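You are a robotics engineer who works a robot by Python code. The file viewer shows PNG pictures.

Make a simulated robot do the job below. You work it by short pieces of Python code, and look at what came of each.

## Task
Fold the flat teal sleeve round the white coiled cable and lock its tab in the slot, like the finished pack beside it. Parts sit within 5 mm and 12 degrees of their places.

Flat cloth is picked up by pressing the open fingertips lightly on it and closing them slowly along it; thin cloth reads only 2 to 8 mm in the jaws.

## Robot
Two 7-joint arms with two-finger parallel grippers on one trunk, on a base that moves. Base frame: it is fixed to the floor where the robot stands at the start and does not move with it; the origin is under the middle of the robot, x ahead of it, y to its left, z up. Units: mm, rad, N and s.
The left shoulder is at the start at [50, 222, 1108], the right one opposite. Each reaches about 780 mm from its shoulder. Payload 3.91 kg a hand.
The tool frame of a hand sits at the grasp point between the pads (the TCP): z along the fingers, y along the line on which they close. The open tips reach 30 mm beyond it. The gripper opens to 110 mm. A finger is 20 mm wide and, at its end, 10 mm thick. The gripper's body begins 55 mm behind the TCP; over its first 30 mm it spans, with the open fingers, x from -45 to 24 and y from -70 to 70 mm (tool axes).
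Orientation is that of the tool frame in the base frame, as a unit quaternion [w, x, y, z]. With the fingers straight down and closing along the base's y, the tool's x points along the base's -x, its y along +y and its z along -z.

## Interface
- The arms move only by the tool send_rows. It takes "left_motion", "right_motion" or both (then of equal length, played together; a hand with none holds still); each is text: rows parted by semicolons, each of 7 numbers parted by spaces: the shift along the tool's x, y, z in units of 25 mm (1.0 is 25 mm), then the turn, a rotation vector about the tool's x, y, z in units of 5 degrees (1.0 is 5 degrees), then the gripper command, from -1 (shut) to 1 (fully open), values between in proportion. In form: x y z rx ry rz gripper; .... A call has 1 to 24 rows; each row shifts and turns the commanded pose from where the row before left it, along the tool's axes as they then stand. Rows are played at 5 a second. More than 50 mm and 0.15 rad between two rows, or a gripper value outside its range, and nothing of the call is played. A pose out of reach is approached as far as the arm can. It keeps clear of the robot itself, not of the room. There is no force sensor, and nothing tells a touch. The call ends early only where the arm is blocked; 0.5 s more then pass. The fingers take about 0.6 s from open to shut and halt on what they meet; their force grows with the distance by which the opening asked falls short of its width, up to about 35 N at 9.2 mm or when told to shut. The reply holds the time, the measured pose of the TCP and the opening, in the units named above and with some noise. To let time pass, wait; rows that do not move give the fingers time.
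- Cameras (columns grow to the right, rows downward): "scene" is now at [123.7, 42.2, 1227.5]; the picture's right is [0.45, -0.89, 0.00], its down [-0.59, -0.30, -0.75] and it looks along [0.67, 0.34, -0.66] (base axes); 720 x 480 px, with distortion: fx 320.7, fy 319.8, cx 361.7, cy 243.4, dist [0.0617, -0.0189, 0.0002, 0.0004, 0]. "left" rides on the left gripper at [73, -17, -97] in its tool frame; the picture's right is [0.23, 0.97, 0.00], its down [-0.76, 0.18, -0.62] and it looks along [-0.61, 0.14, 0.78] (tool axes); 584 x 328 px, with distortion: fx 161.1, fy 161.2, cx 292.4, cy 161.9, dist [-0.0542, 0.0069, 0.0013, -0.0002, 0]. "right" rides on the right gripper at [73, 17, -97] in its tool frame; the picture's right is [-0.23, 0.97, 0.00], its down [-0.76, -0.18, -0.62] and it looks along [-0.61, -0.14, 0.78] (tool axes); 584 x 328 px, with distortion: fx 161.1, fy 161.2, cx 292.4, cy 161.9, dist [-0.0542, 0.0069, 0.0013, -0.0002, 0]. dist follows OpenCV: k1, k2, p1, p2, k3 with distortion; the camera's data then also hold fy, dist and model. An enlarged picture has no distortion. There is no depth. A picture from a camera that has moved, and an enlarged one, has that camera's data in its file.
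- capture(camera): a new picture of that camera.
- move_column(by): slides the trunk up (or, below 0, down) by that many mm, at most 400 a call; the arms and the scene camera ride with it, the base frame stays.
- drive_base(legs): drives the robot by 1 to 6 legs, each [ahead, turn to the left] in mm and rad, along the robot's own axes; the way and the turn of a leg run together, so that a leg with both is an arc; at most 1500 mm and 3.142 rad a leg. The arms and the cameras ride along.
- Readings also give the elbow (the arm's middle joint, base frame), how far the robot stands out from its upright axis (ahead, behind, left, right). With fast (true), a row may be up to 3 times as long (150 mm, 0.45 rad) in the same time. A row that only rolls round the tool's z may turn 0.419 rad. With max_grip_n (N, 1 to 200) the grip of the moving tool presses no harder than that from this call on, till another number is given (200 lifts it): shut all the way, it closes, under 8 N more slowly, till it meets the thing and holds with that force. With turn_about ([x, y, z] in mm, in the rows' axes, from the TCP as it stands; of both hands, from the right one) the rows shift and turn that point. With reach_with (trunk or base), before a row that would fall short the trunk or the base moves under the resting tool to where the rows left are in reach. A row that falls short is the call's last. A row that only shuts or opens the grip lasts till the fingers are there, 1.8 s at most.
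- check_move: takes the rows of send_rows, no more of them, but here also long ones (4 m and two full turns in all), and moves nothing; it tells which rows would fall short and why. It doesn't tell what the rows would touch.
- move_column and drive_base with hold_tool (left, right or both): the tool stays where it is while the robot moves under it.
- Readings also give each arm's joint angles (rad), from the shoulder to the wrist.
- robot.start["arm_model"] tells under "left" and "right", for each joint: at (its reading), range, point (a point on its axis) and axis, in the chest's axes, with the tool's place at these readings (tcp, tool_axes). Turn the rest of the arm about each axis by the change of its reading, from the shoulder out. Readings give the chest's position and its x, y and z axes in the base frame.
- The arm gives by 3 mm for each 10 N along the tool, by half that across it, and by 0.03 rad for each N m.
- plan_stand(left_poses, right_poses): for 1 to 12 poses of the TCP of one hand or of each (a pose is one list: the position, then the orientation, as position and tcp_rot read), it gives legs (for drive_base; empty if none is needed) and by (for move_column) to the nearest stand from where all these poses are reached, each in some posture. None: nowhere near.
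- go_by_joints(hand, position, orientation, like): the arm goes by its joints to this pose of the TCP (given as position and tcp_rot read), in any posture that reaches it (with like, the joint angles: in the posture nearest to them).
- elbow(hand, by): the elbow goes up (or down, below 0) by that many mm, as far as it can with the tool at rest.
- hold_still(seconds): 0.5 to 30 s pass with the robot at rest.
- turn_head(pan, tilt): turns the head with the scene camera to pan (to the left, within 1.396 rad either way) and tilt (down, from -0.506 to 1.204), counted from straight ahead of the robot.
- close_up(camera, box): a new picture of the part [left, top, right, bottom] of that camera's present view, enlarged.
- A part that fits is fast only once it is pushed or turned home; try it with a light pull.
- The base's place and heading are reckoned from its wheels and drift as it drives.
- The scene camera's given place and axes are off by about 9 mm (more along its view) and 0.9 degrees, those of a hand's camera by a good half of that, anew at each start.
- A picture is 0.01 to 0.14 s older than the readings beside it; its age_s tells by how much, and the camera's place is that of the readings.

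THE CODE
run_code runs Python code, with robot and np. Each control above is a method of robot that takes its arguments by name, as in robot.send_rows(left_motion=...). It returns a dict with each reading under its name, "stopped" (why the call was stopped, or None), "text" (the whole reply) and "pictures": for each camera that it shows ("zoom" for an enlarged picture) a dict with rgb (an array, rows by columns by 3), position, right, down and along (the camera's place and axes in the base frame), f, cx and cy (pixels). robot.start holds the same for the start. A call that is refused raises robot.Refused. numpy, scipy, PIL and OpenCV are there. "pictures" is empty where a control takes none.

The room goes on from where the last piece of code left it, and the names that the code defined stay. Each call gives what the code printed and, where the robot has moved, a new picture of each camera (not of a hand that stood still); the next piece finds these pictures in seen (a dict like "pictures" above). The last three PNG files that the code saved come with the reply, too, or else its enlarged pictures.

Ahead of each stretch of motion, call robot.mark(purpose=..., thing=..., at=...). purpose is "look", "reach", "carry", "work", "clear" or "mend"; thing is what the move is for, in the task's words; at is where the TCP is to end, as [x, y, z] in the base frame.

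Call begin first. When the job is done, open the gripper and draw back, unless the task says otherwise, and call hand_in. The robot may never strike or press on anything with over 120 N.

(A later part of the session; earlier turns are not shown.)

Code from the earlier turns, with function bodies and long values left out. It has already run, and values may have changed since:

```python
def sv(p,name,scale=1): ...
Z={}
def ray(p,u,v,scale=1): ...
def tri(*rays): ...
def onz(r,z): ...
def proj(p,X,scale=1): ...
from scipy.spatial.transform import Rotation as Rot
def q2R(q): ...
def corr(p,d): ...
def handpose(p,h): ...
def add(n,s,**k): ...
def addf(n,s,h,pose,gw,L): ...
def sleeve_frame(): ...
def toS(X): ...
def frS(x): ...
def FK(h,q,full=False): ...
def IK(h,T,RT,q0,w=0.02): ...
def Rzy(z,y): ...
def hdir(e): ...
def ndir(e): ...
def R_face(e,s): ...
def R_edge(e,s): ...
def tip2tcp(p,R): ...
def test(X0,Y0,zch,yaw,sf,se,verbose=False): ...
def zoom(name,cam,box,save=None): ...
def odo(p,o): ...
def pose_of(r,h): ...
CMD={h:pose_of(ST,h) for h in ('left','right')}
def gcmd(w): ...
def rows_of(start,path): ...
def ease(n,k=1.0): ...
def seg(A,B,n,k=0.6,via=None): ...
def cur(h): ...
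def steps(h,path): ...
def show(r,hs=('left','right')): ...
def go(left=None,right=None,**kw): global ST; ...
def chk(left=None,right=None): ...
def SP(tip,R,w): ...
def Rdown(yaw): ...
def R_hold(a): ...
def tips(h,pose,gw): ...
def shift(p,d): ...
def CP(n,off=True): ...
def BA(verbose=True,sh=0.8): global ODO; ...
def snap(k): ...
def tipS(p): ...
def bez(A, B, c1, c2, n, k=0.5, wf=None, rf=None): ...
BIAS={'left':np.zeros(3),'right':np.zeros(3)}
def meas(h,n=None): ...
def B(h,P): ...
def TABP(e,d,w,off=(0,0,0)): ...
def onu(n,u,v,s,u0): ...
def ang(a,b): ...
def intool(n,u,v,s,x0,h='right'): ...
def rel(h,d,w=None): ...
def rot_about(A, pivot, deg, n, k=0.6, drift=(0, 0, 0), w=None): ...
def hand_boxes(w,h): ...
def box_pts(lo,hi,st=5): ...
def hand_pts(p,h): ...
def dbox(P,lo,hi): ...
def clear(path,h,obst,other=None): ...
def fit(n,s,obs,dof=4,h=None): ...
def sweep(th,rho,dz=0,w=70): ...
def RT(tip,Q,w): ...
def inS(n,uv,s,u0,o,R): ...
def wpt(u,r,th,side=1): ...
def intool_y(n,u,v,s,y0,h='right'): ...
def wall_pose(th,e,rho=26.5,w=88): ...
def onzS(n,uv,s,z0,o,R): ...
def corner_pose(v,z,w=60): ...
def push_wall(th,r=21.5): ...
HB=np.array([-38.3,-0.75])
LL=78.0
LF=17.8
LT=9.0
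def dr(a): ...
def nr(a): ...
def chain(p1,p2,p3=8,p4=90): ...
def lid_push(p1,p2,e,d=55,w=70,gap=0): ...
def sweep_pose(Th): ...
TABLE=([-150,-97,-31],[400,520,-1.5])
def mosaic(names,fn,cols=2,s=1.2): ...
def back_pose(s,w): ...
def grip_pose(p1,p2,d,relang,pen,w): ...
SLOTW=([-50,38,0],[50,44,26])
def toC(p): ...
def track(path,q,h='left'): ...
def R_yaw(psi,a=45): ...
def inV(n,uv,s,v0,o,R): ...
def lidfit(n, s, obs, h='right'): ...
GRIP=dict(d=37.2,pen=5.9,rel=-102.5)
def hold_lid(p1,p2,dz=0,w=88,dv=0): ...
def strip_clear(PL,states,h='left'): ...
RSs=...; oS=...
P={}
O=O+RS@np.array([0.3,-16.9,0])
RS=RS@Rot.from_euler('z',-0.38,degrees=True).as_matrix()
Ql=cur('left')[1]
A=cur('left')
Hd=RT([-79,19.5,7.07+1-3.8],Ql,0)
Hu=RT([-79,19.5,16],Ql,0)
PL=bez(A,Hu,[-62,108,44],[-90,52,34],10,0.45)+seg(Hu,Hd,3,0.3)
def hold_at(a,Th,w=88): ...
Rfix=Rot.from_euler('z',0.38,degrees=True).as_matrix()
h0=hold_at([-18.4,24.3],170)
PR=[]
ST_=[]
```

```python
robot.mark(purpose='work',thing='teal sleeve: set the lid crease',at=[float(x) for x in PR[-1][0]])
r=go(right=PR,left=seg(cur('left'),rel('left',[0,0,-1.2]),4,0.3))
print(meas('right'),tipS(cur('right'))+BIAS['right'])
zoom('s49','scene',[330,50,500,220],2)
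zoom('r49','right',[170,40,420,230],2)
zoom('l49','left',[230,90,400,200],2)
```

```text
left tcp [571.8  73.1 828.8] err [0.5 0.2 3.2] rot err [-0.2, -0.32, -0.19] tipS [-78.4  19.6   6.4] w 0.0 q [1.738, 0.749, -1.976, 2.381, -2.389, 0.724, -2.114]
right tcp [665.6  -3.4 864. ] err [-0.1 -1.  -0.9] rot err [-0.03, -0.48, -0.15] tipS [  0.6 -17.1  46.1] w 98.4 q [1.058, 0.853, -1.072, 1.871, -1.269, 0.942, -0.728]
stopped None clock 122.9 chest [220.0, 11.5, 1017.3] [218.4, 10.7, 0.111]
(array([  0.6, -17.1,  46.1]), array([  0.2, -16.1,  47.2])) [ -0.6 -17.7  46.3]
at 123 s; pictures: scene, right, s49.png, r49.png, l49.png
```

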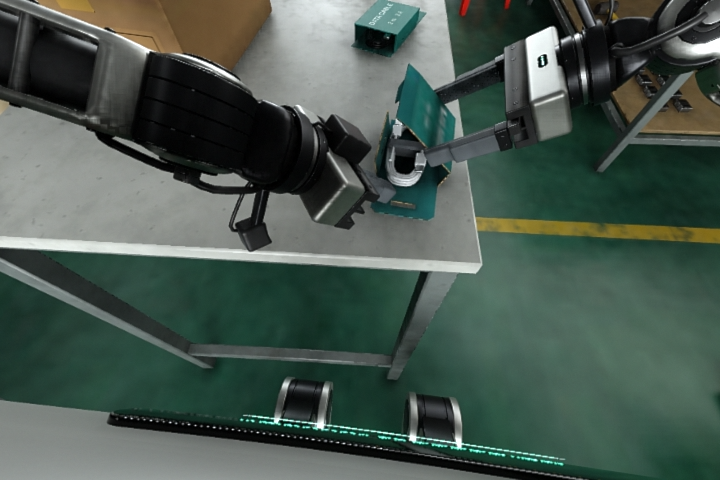

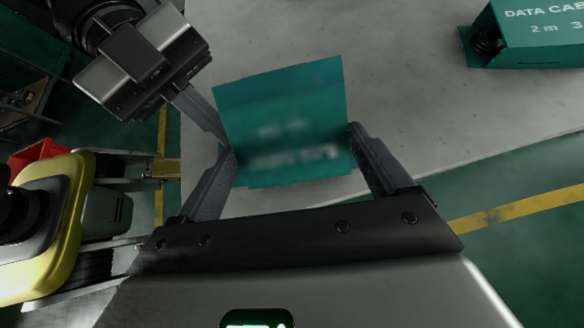

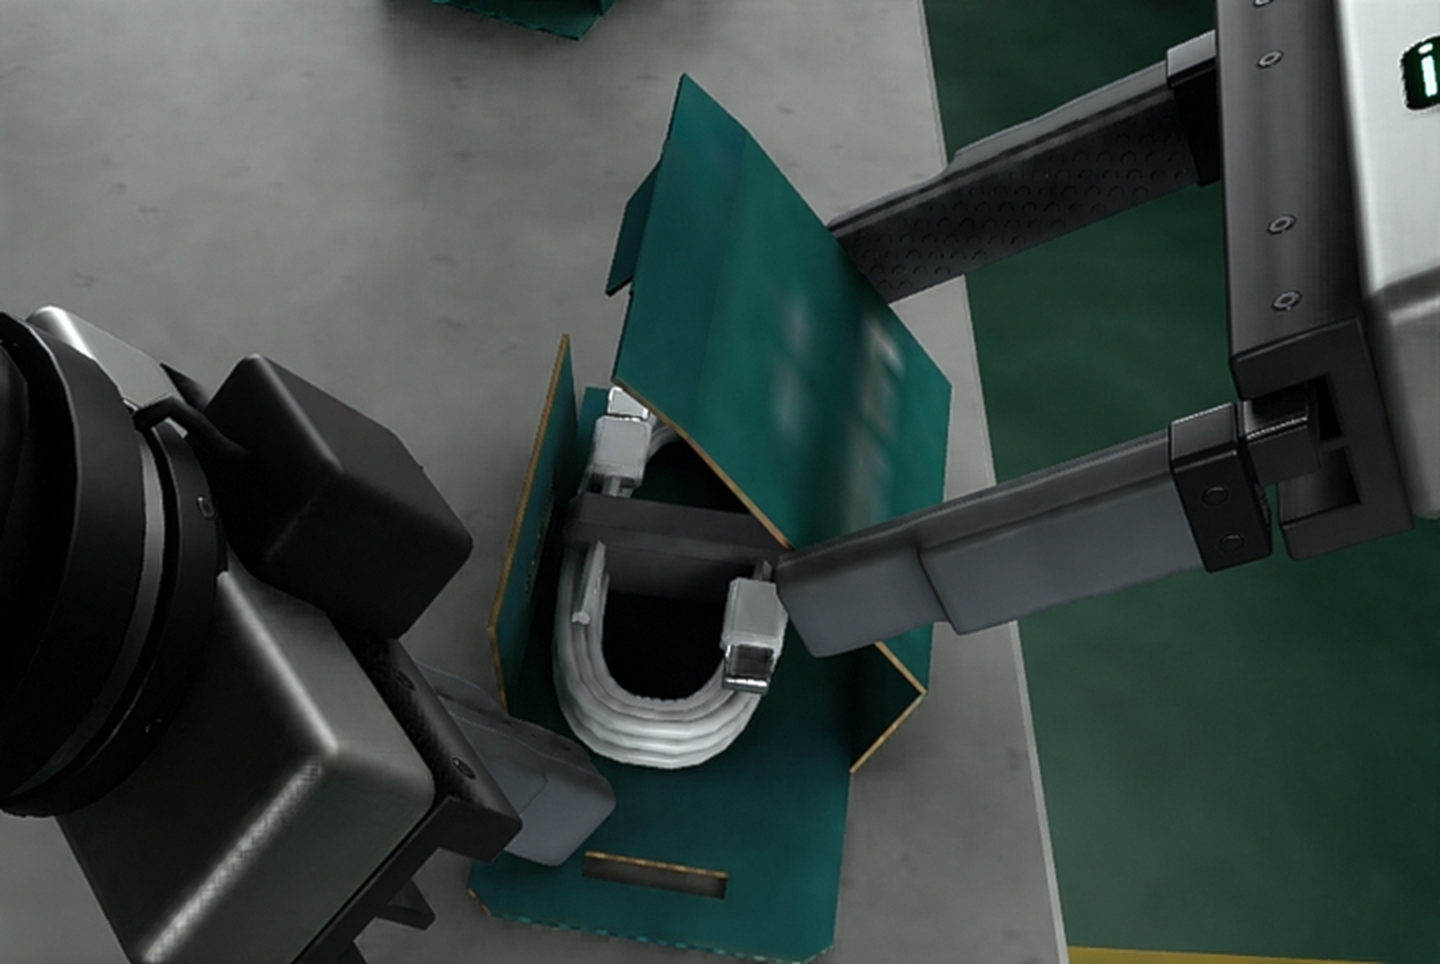

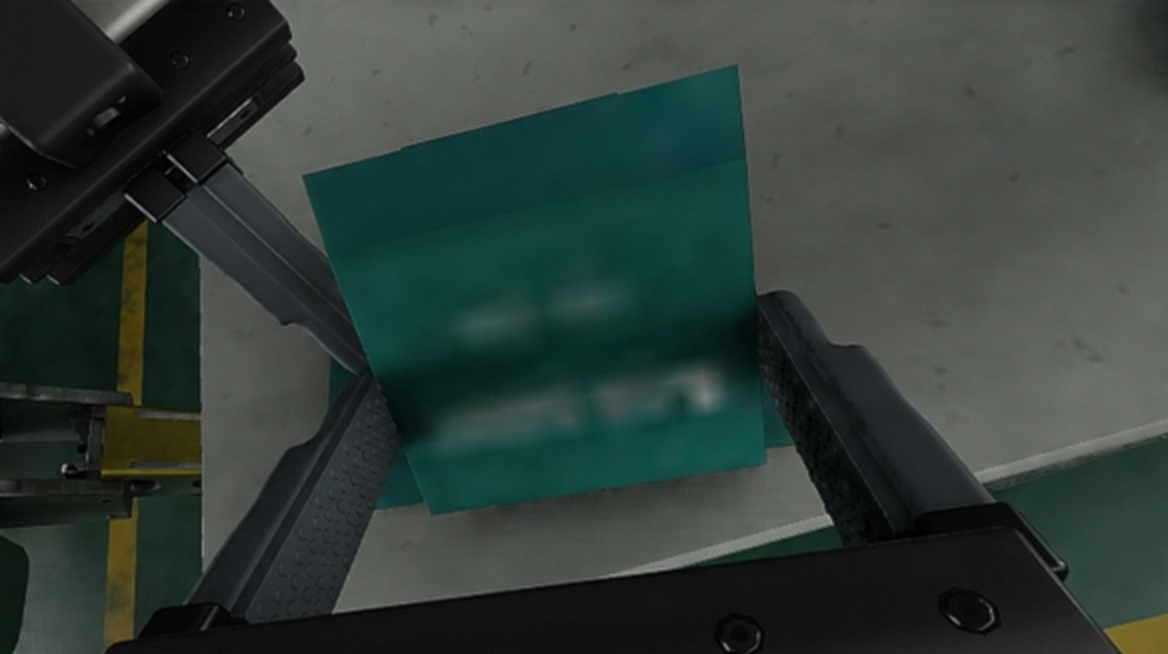

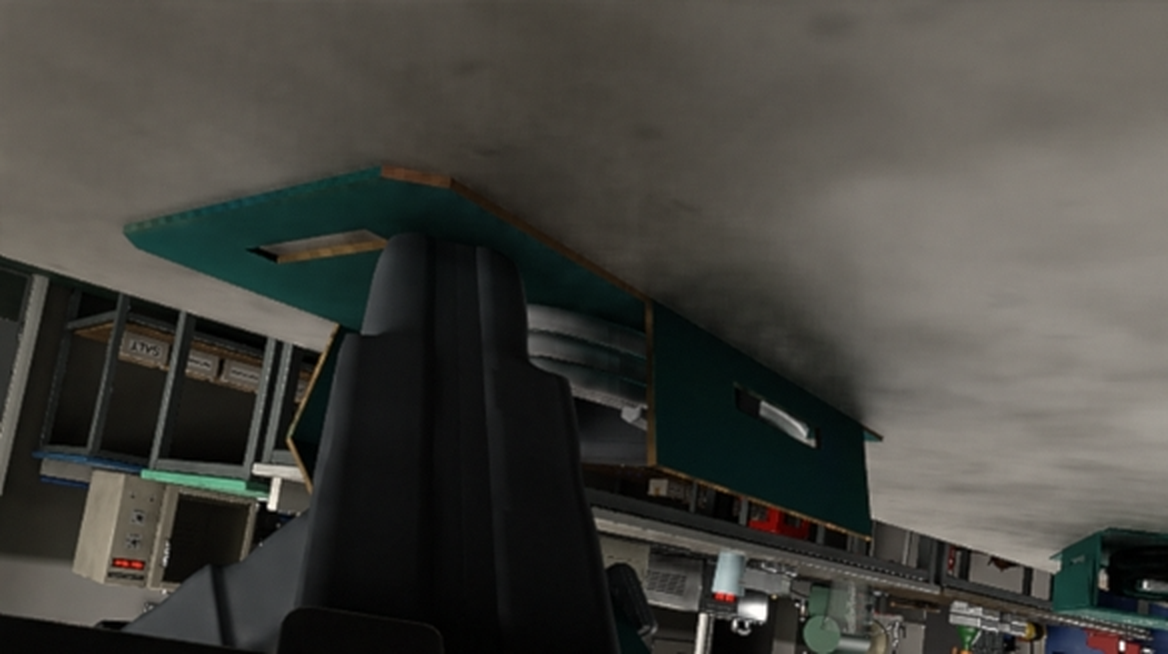

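```python
oS,RSs=fit('s49',2,[('Bfl',(586,387)),('Sn',(850,771)),('E4',(833,945)),('E2',(491,913)),('E1',(468,890)),('Hfr',(727,873)),('Hfl',(585,852))],dof=4)
for nm,uv,z in [('strap far l',(585,492),19.2),('strap near l',(580,521),19.2),('near end',(665,768),2),('plug',(725,685),16),('plug',(768,690),16),('far plug',(610,388),18.5)]:
    print(nm,onzS('s49',uv,2,z,oS,RSs))
for nm,uv,u0 in [('c',(613,379),-49.7),('b',(671,422),-49.7),('a',(924,692),-49.7),('root',(852,771),-49.7),('slot top',(491,629),-49.7),('cf',(683,74),49.7),('bf',(745,131),49.7),('af',(951,385),49.7),('tab root',(630,289),-18.7),('tab tip',(607,294),-15)]:
    print(nm,inS('s49',uv,2,u0,oS,RSs),inS('s49',uv,2,u0,O,RS))
x=lidfit('r49',2,[('bn',(327,258)),('bf',(746,158)),('an',(431,515)),('af',(765,463)),('cn',(303,176)),('cf',(737,65))])
oL,RL=fit('l49',2,[('E4',(137,247)),('E3',(124,233)),('E2',(381,178)),('E1',(450,187)),('Hnr',(246,250)),('Hfr',(277,264)),('Sn',(335,324)),('Wnr',(647,302)),('Bfl',(881,441))],dof=4)
print(inS('l49',(289,441),2,-49.7,oL,RL),inS('l49',(652,465),2,-49.7,oL,RL),inS('l49',(870,539),2,49.7,oL,RL))
```

```text
s49 sleeve offset [-0.2  0.3 -0.4] [0.38] rms 1.5
strap far l [ 4.4 30.  19.2]
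strap near l [-5.4 29.6 19.2]
near end [-58.9   1.6   2. ]
plug [-45.9  -7.9  16. ]
plug [-45.6 -17.   16. ]
far plug [42.9 29.7 18.5]
c [-49.7  22.7  89.9] [-49.7  22.7  89.3]
b [-49.7  11.3  82.5] [-49.7  11.3  81.9]
a [-49.7 -47.8  25.9] [-49.7 -47.8  25.6]
root [-49.7 -38.4  -0.1] [-49.7 -38.4  -0.4]
slot top [-49.7  42.4  25.8] [-49.7  42.4  25. ]
cf [49.7 22.2 90.6] [49.7 22.8 90.1]
bf [49.7  7.7 80.2] [49.7  8.3 79.7]
af [ 49.7 -48.7  26.3] [ 49.7 -48.1  26. ]
tab root [-18.7  23.5  86.9] [-18.7  23.7  86.3]
tab tip [-15.   28.1  82.7] [-15.   28.3  82.1]
lid [-46.   25.1 135.2  11.1   0.3] rms 0.9
l49 sleeve offset [ 0.8 -0.3 -2.6] [0.02] rms 1.3
   tip in sleeve [-78.7  20.7   7.4] cmd [-79.   19.5   3.1] axes [[-0.432, 0.554, -0.711], [0.786, 0.618, 0.004], [0.442, -0.557, -0.703]]
[-49.7 -47.5  26.3] [-49.7  42.9  26. ] [49.7 43.2 26.1]
at 123 s; pictures: none, as the robot has not moved
```

```python
def strip_pts(a,Th,p3,p4=91,root=HB):
    a=np.array(a,float);b=a+LL*dr(Th);c=b+LF*dr(Th+p3);d=c+LT*dr(Th+p3+p4);out=[]
    for (p,q,hw) in ((root,a,49.7),(a,b,49.7),(b,c,49.7),(c,d,18.7)):
        for x in np.linspace(p,q,int(np.linalg.norm(q-p)/3)+2):
            for u in np.linspace(-hw,hw,21): out.append([u,*x])
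    return np.array(out)
def sclear(path,S,h='left'):
    out=[]
    for i,p in enumerate(path):
        W=(S[min(i,len(S)-1)] if isinstance(S,list) else S)@RS.T+O;Pl=(W-p[0])@p[1]
        out.append(int(round(min(dbox(Pl,*b) for b in hand_boxes(p[2],h)))))
    print('   strip',out)
S0=strip_pts([-47.5,25.7],135.8,9)
A=cur('left');Hv=RT([2.3,16.5,30.0],Ql,0)
PL=bez(A,Hv,[-82,24,40],[-12,30,48],11,0.55);print(steps('left',PL))
ext=[RT([2.3,10,25.8],Ql,0)]
sclear(PL+ext,S0);clear(PL+ext,'left',dict(slot=SLOTW,cable=([-58,-19,0],[58,31,19.2])))
print(robot.check_move(left_motion=rows_of(CMD['left'],PL+ext))['text'])
```

```text
(np.float64(13.8), 0.0)
   strip [45, 47, 45, 37, 30, 23, 16, 16, 14, 12, 12, 4]
   slot [24, 22, 17, 9, 3, 6, 6, 6, 6, 6, 6, 8]
   cable [9, 8, 7, 6, 9, 12, 13, 12, 9, 6, 4, 0]
   hand [48, 44, 39, 32, 27, 26, 29, 35, 36, 37, 37, 33]
every row is in reach
at 123 s; pictures: scene
```

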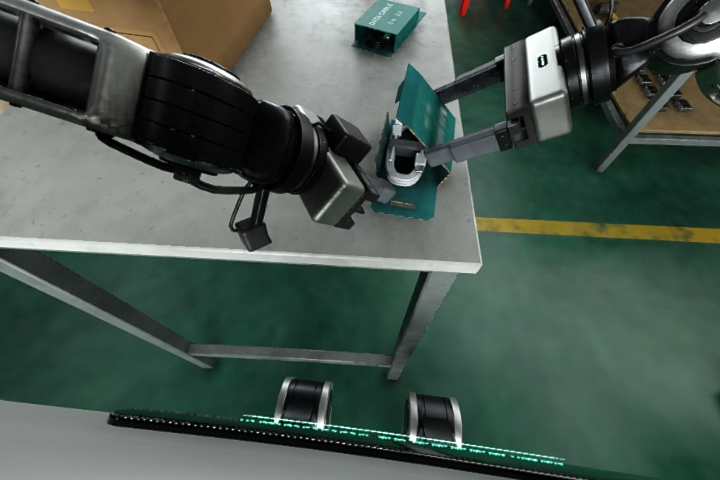

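```python
p=ext[0];W=S0@RS.T+O;Pl=(W-p[0])@p[1]
for lo,hi in hand_boxes(0,'left'):
    d=np.linalg.norm(np.maximum(0,np.maximum(lo-Pl,Pl-hi)),axis=1);i=d.argmin();print(lo,hi,d[i].round(1),S0[i].round(0),Pl[i].round(0))
Hv=RT([3.5,17.5,30.0],Ql,0)
PL=bez(A,Hv,[-86,16,56],[-6,24,52],12,0.55);print(steps('left',PL))
ext=[RT([3.5,11.3,25.8],Ql,0)]
sclear(PL+ext,S0);clear(PL+ext,'left',dict(slot=SLOTW,cable=([-58,-19,0],[58,31,19.2])))
```

```text
[-10. -10.   4.] [10. -0. 30.] 23.7 [-15.  -4.  68.] [-30. -22.   0.]
[-10. -16. -42.] [10. -0.  4.] 11.2 [-19.  28.  83.] [-21.  -5. -30.]
[-20. -19. -60.] [ 14.  -0. -42.] 4.1 [-35.  23.  90.] [-22. -21. -39.]
[-10.   0.   4.] [10. 10. 30.] 28.0 [-5.  0. 72.] [-35. -12.  -0.]
[-10.   0. -42.] [10. 16.  4.] 12.3 [-19.  28.  83.] [-21.  -5. -30.]
[-20.   0. -60.] [ 14.  19. -42.] 13.5 [-19.  28.  83.] [-21.  -5. -30.]
[ -45.  -70. -115.] [ 24.  70. -55.] 9.3 [-50.  23.  90.] [-16. -33. -46.]
[ -45.  -45. -230.] [  45.   45. -115.] 69.3 [-50.  23.  90.] [-16. -33. -46.]
[  55.  -42. -135.] [105.   8. -85.] 80.8 [-50.  23.  90.] [-16. -33. -46.]
(np.float64(13.4), 0.0)
   strip [45, 47, 41, 33, 24, 18, 12, 10, 11, 11, 11, 12, 5]
   slot [25, 24, 21, 16, 11, 13, 14, 12, 10, 8, 6, 5, 7]
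   cable [9, 10, 12, 11, 15, 18, 19, 17, 14, 10, 7, 4, 0]
   hand [46, 42, 35, 28, 21, 19, 22, 29, 35, 37, 38, 39, 35]
at 123 s; pictures: none, as the robot has not moved
```

```python
robot.mark(purpose='mend',thing='white coiled cable: reach its strap to centre it',at=[float(x) for x in Hv[0]])
r=go(left=PL)
print(meas('left'),meas('right'))
zoom('l50','left',[120,0,380,170],2)
zoom('l51','left',[245,108,325,153],2)
zoom('s50','scene',[330,50,500,220],2)
```

```text
left tcp [653.9  73.7 851.6] err [ 0.1  1.1 -1. ] rot err [0.22, -0.07, 0.06] tipS [ 3.6 18.7 29. ] w 0.0 q [1.855, 0.651, -2.009, 2.079, -2.012, 0.548, -2.419]
right tcp [665.5  -3.4 864. ] err [-0.2 -1.  -0.9] rot err [0.08, -0.37, -0.19] tipS [  0.5 -17.   46.1] w 98.4 q [1.054, 0.853, -1.072, 1.871, -1.269, 0.942, -0.728]
stopped None clock 125.7 chest [219.7, 11.9, 1017.9] [218.4, 10.7, 0.111]
(array([ 3.6, 18.7, 29. ]), array([ 3.6, 19.7, 28. ])) (array([  0.5, -17. ,  46.1]), array([  0.4, -17.7,  46.8]))
at 126 s; pictures: scene, left, l50.png, l51.png, s50.png
```

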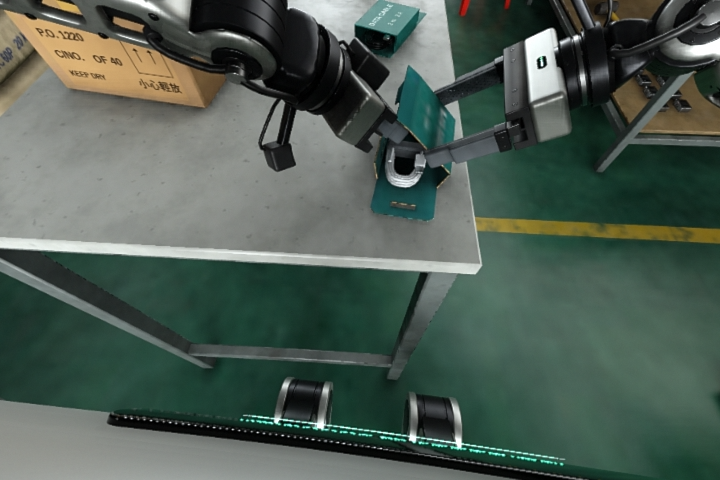

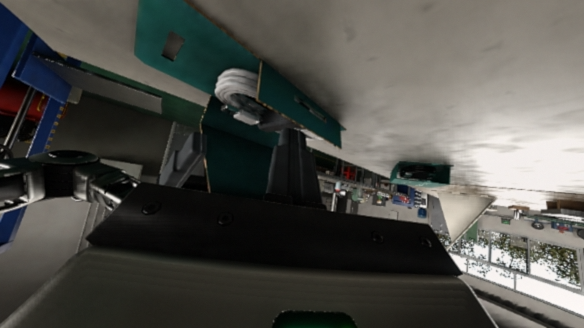

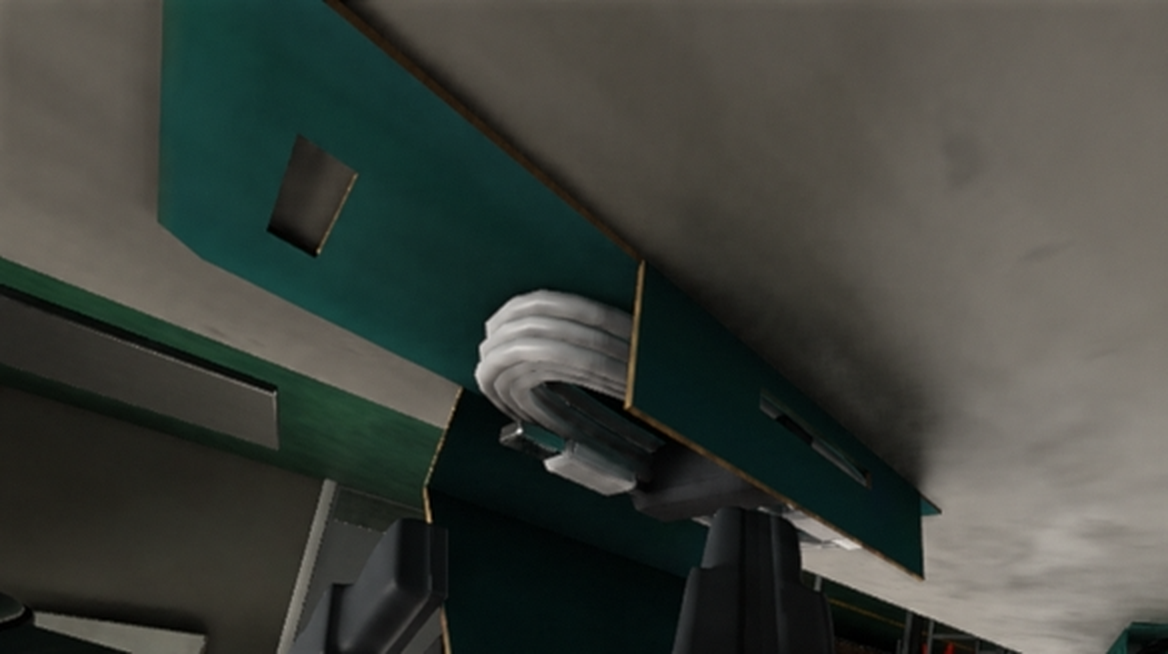

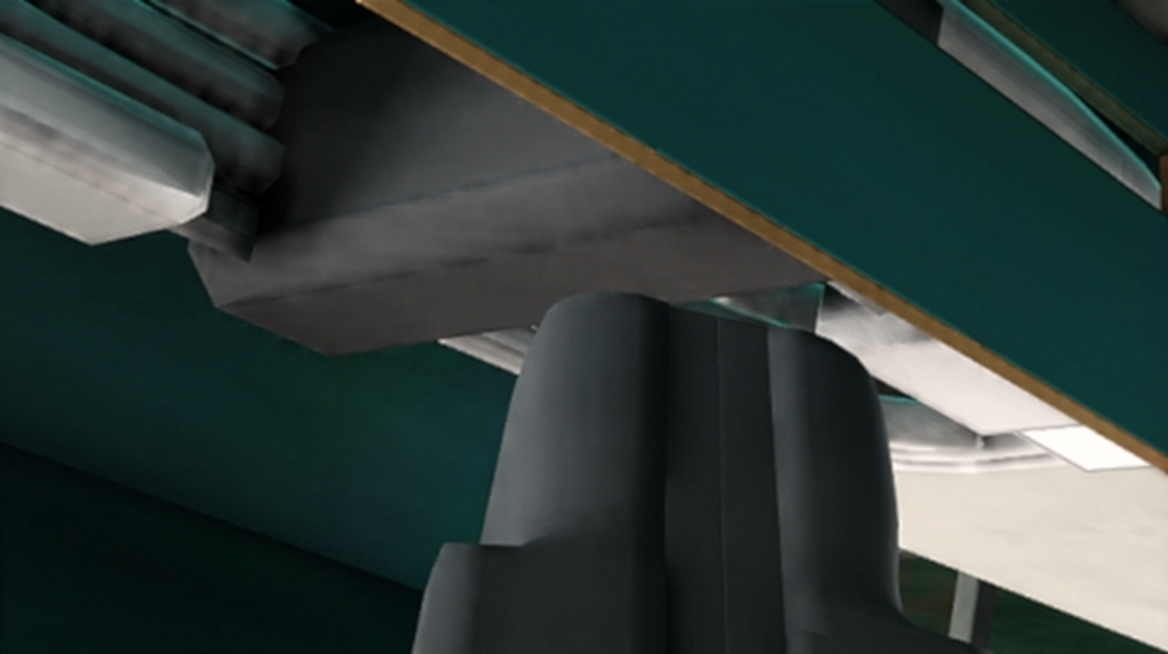

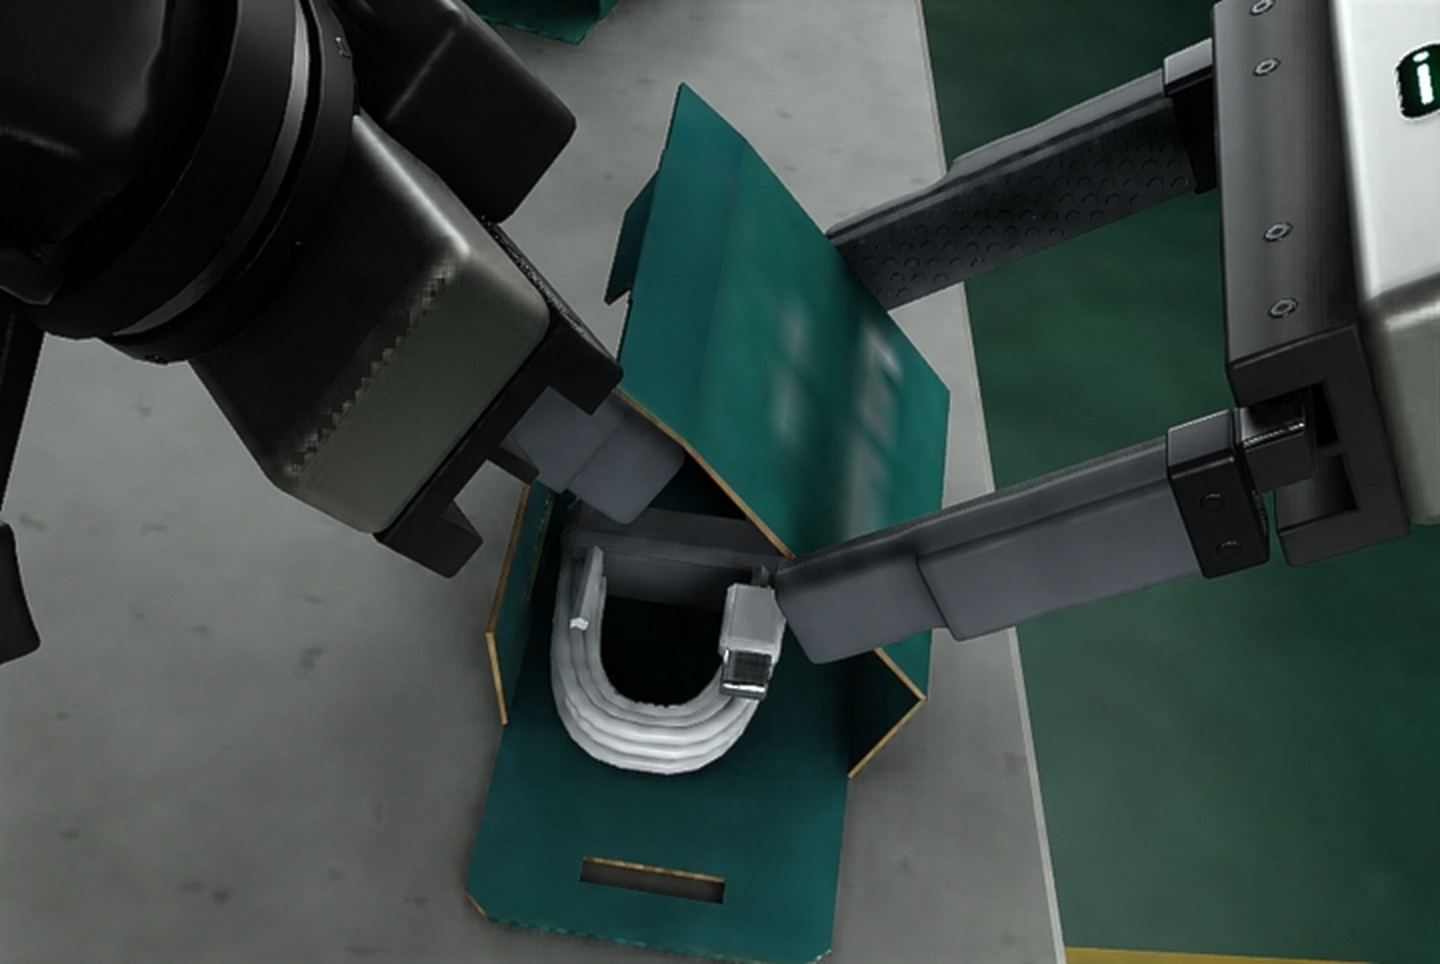

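```python
oL,RL=fit('l50',2,[('E4',(203,256)),('E3',(158,220)),('Hnl',(300,133)),('Hfl',(358,175)),('Hfr',(319,257)),('Hnr',(266,229)),('Sn',(460,386)),('Wnr',(640,262)),('Bfl',(940,513))],dof=4)
print('strap right corners',inS('l51',(218,305),2,-5,oL,RL),inS('l51',(328,354),2,4.5,oL,RL))
Rh,t=handpose(Z['l51'],'left');zt=((t+30*Rh[:,2]-oL)@RL)[2];gap=zt-6.9-19.2;print('gap',gap)
dz=-(np.clip(gap,2,4)+1.3)
A=cur('left');P1=rel('left',[0,0,dz]);P2=rel('left',[0,-6.6,dz])
robot.mark(purpose='mend',thing='white coiled cable: slide it to the middle of the sleeve',at=[float(x) for x in P2[0]])
r=go(left=seg(A,P1,2,0.3)+seg(P1,P2,4,0.5))
zoom('l52','left',[120,0,380,170],2)
zoom('s52','scene',[330,50,500,220],2)
```

```text
l50 sleeve offset [-0.8  0.1 -1.5] [0.07] rms 1.7
   tip in sleeve [ 4.4 19.6 29.4] cmd [ 3.5 17.5 30. ] axes [[-0.44, 0.557, -0.705], [0.784, 0.621, 0.002], [0.439, -0.552, -0.709]]
strap right corners [ -5.  -17.2  19. ] [  4.5 -16.9  19.2]
gap 3.3144663813842605
left tcp [655.6  68.4 848.9] err [1.6 2.4 1. ] rot err [0.22, -0.07, 0.06] tipS [ 5.2 13.4 26.3] w 0.0 q [1.836, 0.634, -1.998, 2.072, -2.042, 0.557, -2.393]
right tcp [665.5  -3.3 863.9] err [-0.2 -0.9 -1. ] rot err [0.04, -0.55, -0.19] tipS [  0.5 -17.   46. ] w 98.4 q [1.054, 0.853, -1.072, 1.871, -1.269, 0.941, -0.731]
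stopped None clock 127.4 chest [219.6, 12.0, 1017.9] [218.3, 10.7, 0.111]
at 127 s; pictures: scene, left, l52.png, s52.png
```

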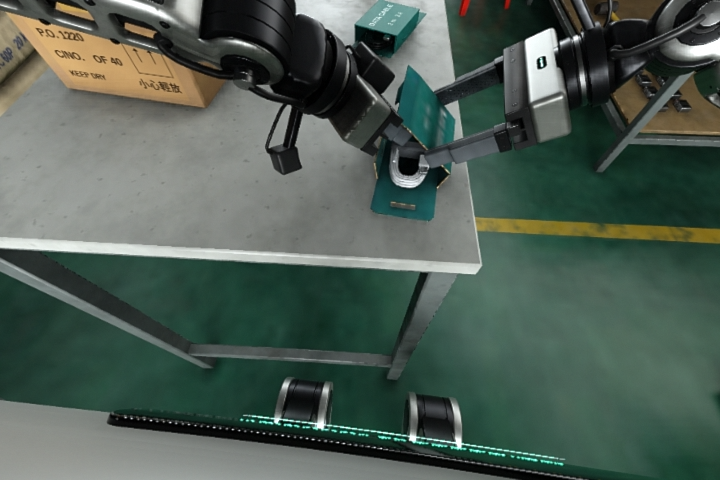

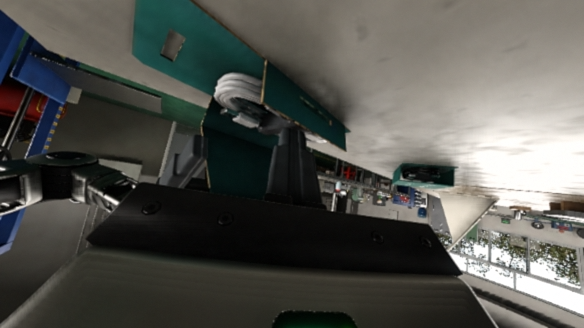

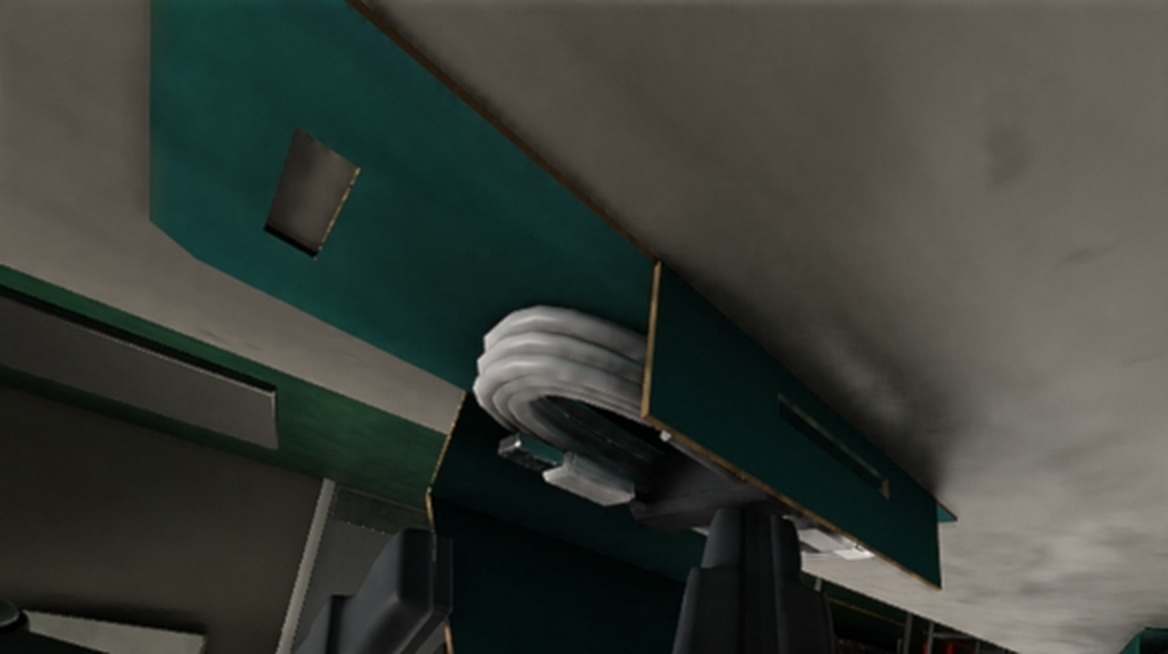

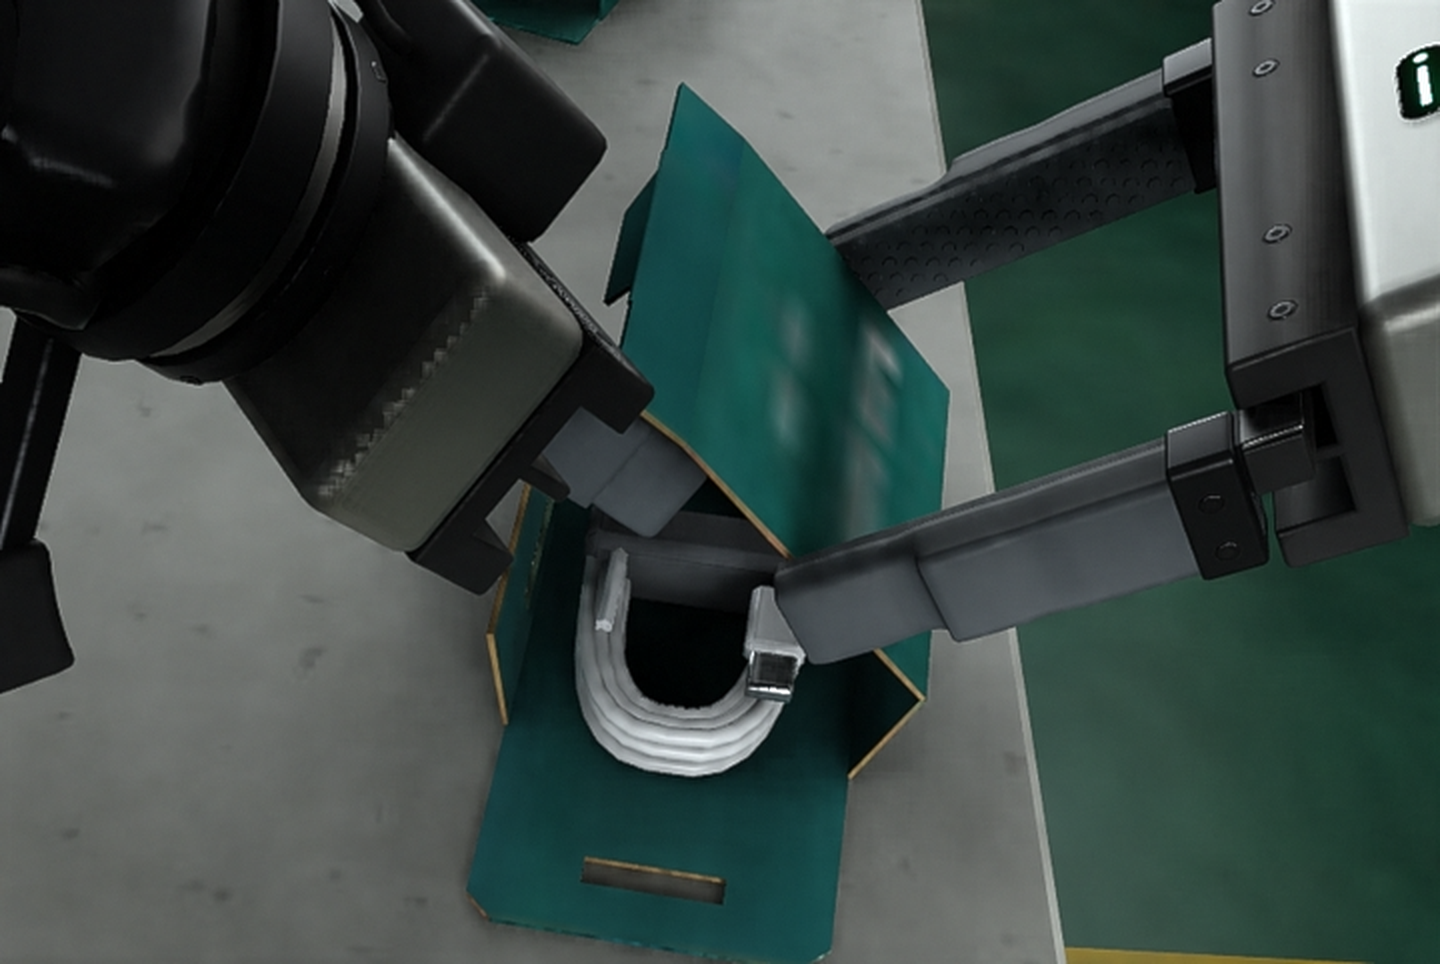

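```python
oS,RSs=fit('s52',2,[('Wnr',(505,724)),('Sn',(849,778)),('E4',(831,952)),('E2',(489,918)),('E1',(466,892)),('Hfr',(725,880)),('Hfl',(585,857))],dof=4)
for nm,uv,z in [('near end',(688,776),2),('plug',(748,694),16),('plug',(791,700),16)]:
    print(nm,onzS('s52',uv,2,z,oS,RSs))
# the closed fingertips seen along the creases
Rl=RS.T@Ql
TP=np.array([[9.3,7,0],[10,7,-1.2],[9.3,-7,0],[10,-7,-1.2],[-9.3,-7,0],[-10,-7,-1.2],[-9.3,7,0],[9.5,-9.5,-3],[-9.5,-9.5,-3],[9.5,9.5,-3],[9.5,10.5,-10],[-9.5,-10.5,-10],[10,16,-26],[-10,-16,-26],[10,16,-60],[-10,-16,-60]],float)
from scipy.spatial import ConvexHull
def poly(Rl):
    Pp=(TP@Rl.T)[:,1:];Pp=Pp[ConvexHull(Pp).vertices]
    return np.vstack([np.linspace(Pp[i],Pp[(i+1)%len(Pp)],60) for i in range(len(Pp))])
POLY=poly(Rl);P2v=(Rl@[9.6,-7,-0.5])[1:];P3v=(Rl@[-9.6,-7,-0.5])[1:];print(P2v,P3v,Rl@[-9.6,-7,-0.5])
def flap_tip(b,al,gap=0,r3=11.5,t0=14.5):
    a=np.radians(al);t=np.array([np.cos(a),np.sin(a)]);n=np.array([-np.sin(a),np.cos(a)])
    sA=t0-P2v@t;sB=r3-P3v@t;f=np.clip((5-al)/57,0,1);s=sA*(1-f)+sB*f
    pt=POLY@t+s;pn=POLY@n;m=(pt>=0)&(pt<=LF+0.75)
    return np.array(b)+s*t+(0.75+gap-pn[m].min())*n
a1=HB+27.4*dr(72);b1=a1+LL*dr(148);print(a1,b1)
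for al in (23,10,0,-15,-30,-45,-60,-75,-90,-105,-120): print(al,flap_tip(b1,al))
pre=RT([3,*flap_tip(b1,23,4)],Ql,0)
A=cur('left')
PL=bez(A,pre,[3,22,52],[3,92,112],13,0.5)
PR=[];SS=[]
for i in range(13):
    s=np.clip((i-5)/7,0,1);s=0.5-0.5*np.cos(np.pi*s);p1=68+4*s;Th=136+12*s;PR.append(hold_at(HB+27.4*dr(p1),Th));SS.append(strip_pts(HB+27.6*dr(p1),Th,9))
print(steps('left',PL),[tipS(p).round(0).tolist() for p in PL]);sclear(PL,SS);clear(PL,'left',dict(slot=SLOTW),other=PR)
arc=[RT([3,*flap_tip(b1,al)],Ql,0) for al in np.linspace(23,-120,12)]
clear(arc,'left',dict(slot=SLOTW),other=PR[-1:])
print(robot.check_move(left_motion=rows_of(CMD['left'],PL+arc[:11]))['text'])
```

```text
s52 sleeve offset [ 0.3  0.1 -1.2] [0.12] rms 0.7
near end [-58.4  -3.6   2. ]
plug [-45.5 -13.   16. ]
plug [-45.4 -22.2  16. ]
[ 1.3 -6.4] [-9.4  7.1] [-1.5 -9.4  7.1]
[-46.8  25.3] [19.4 66.6]
23 [30.5 81.1]
10 [32.1 77.2]
0 [33.3 74. ]
-15 [36.1 69.3]
-30 [37.4 61.5]
-45 [37.3 54.2]
-60 [35.5 50.1]
-75 [32.7 48.7]
-90 [29.6 48. ]
-105 [27.  48.1]
-120 [24.9 48.4]
(np.float64(12.7), 0.0) [[3.0, 13.0, 29.0], [3.0, 16.0, 35.0], [3.0, 21.0, 42.0], [3.0, 28.0, 51.0], [3.0, 36.0, 61.0], [3.0, 44.0, 71.0], [3.0, 51.0, 79.0], [3.0, 54.0, 86.0], [3.0, 55.0, 90.0], [3.0, 51.0, 92.0], [3.0, 45.0, 91.0], [3.0, 37.0, 88.0], [3.0, 29.0, 85.0]]
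   strip [9, 7, 5, 3, 7, 7, 12, 19, 20, 18, 12, 6, 4]
   slot [8, 9, 10, 18, 28, 38, 47, 54, 58, 59, 58, 55, 52]
   hand [36, 38, 43, 49, 57, 64, 71, 76, 77, 74, 69, 62, 56]
   slot [48, 44, 40, 36, 29, 22, 18, 16, 15, 15, 15, 15]
   hand [55, 54, 54, 54, 53, 53, 51, 49, 46, 44, 43, 42]
every row is in reach
at 127 s; pictures: scene
```

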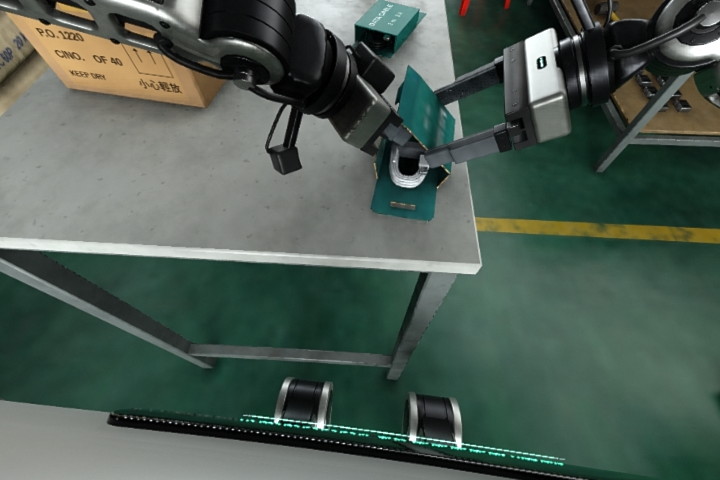

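```python
PL=bez(A,pre,[3,33,50],[3,82,112],12,0.4)
PRs=PR[1:];SSs=SS[1:]
sclear(PL,SSs);clear(PL,'left',dict(slot=SLOTW),other=PRs)
arc=[RT([3,*flap_tip(b1,al)],Ql,0) for al in (21,8,-6,-20,-33,-46,-60,-74,-84,-90)]
print(steps('left',PL+arc))
robot.mark(purpose='work',thing='teal sleeve: crease the flap that carries the tab',at=[float(x) for x in arc[-1][0]])
r=go(left=PL+arc,right=PRs)
print(meas('left'),meas('right'))
zoom('l53','left',[170,60,380,200],2)
zoom('s53','scene',[330,50,500,220],2)
zoom('r53','right',[170,40,420,230],2)
```

```text
strip [10, 9, 7, 7, 9, 9, 15, 18, 17, 13, 7, 4]
   slot [7, 7, 11, 21, 32, 42, 50, 56, 59, 58, 56, 52]
   hand [37, 41, 48, 54, 61, 68, 73, 75, 73, 69, 63, 56]
(np.float64(12.7), 0.0)
left tcp [654.7  87.2 869.7] err [ 1.6  2.5 -0.9] rot err [-0.01, 0.04, 0.08] tipS [ 4.7 32.1 47.1] w 0.0 q [1.936, 0.693, -2.032, 2.096, -1.892, 0.534, -2.505]
right tcp [664.8   4.3 861.8] err [-0.7 -2.9 -1.7] rot err [-0.22, -0.27, -0.26] tipS [ -0.  -13.4  39. ] w 98.4 q [1.203, 0.778, -1.166, 1.864, -1.421, 1.086, -0.525]
stopped None clock 132.1 chest [220.6, 11.0, 1018.4] [218.4, 10.7, 0.111]
(array([ 4.7, 32.1, 47.1]), array([ 4. , 33.5, 47.8])) (array([ -0. , -13.4,  39. ]), array([ -0.4, -14.1,  38.1]))
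at 132 s; pictures: scene, right, left, l53.png, s53.png, r53.png
```

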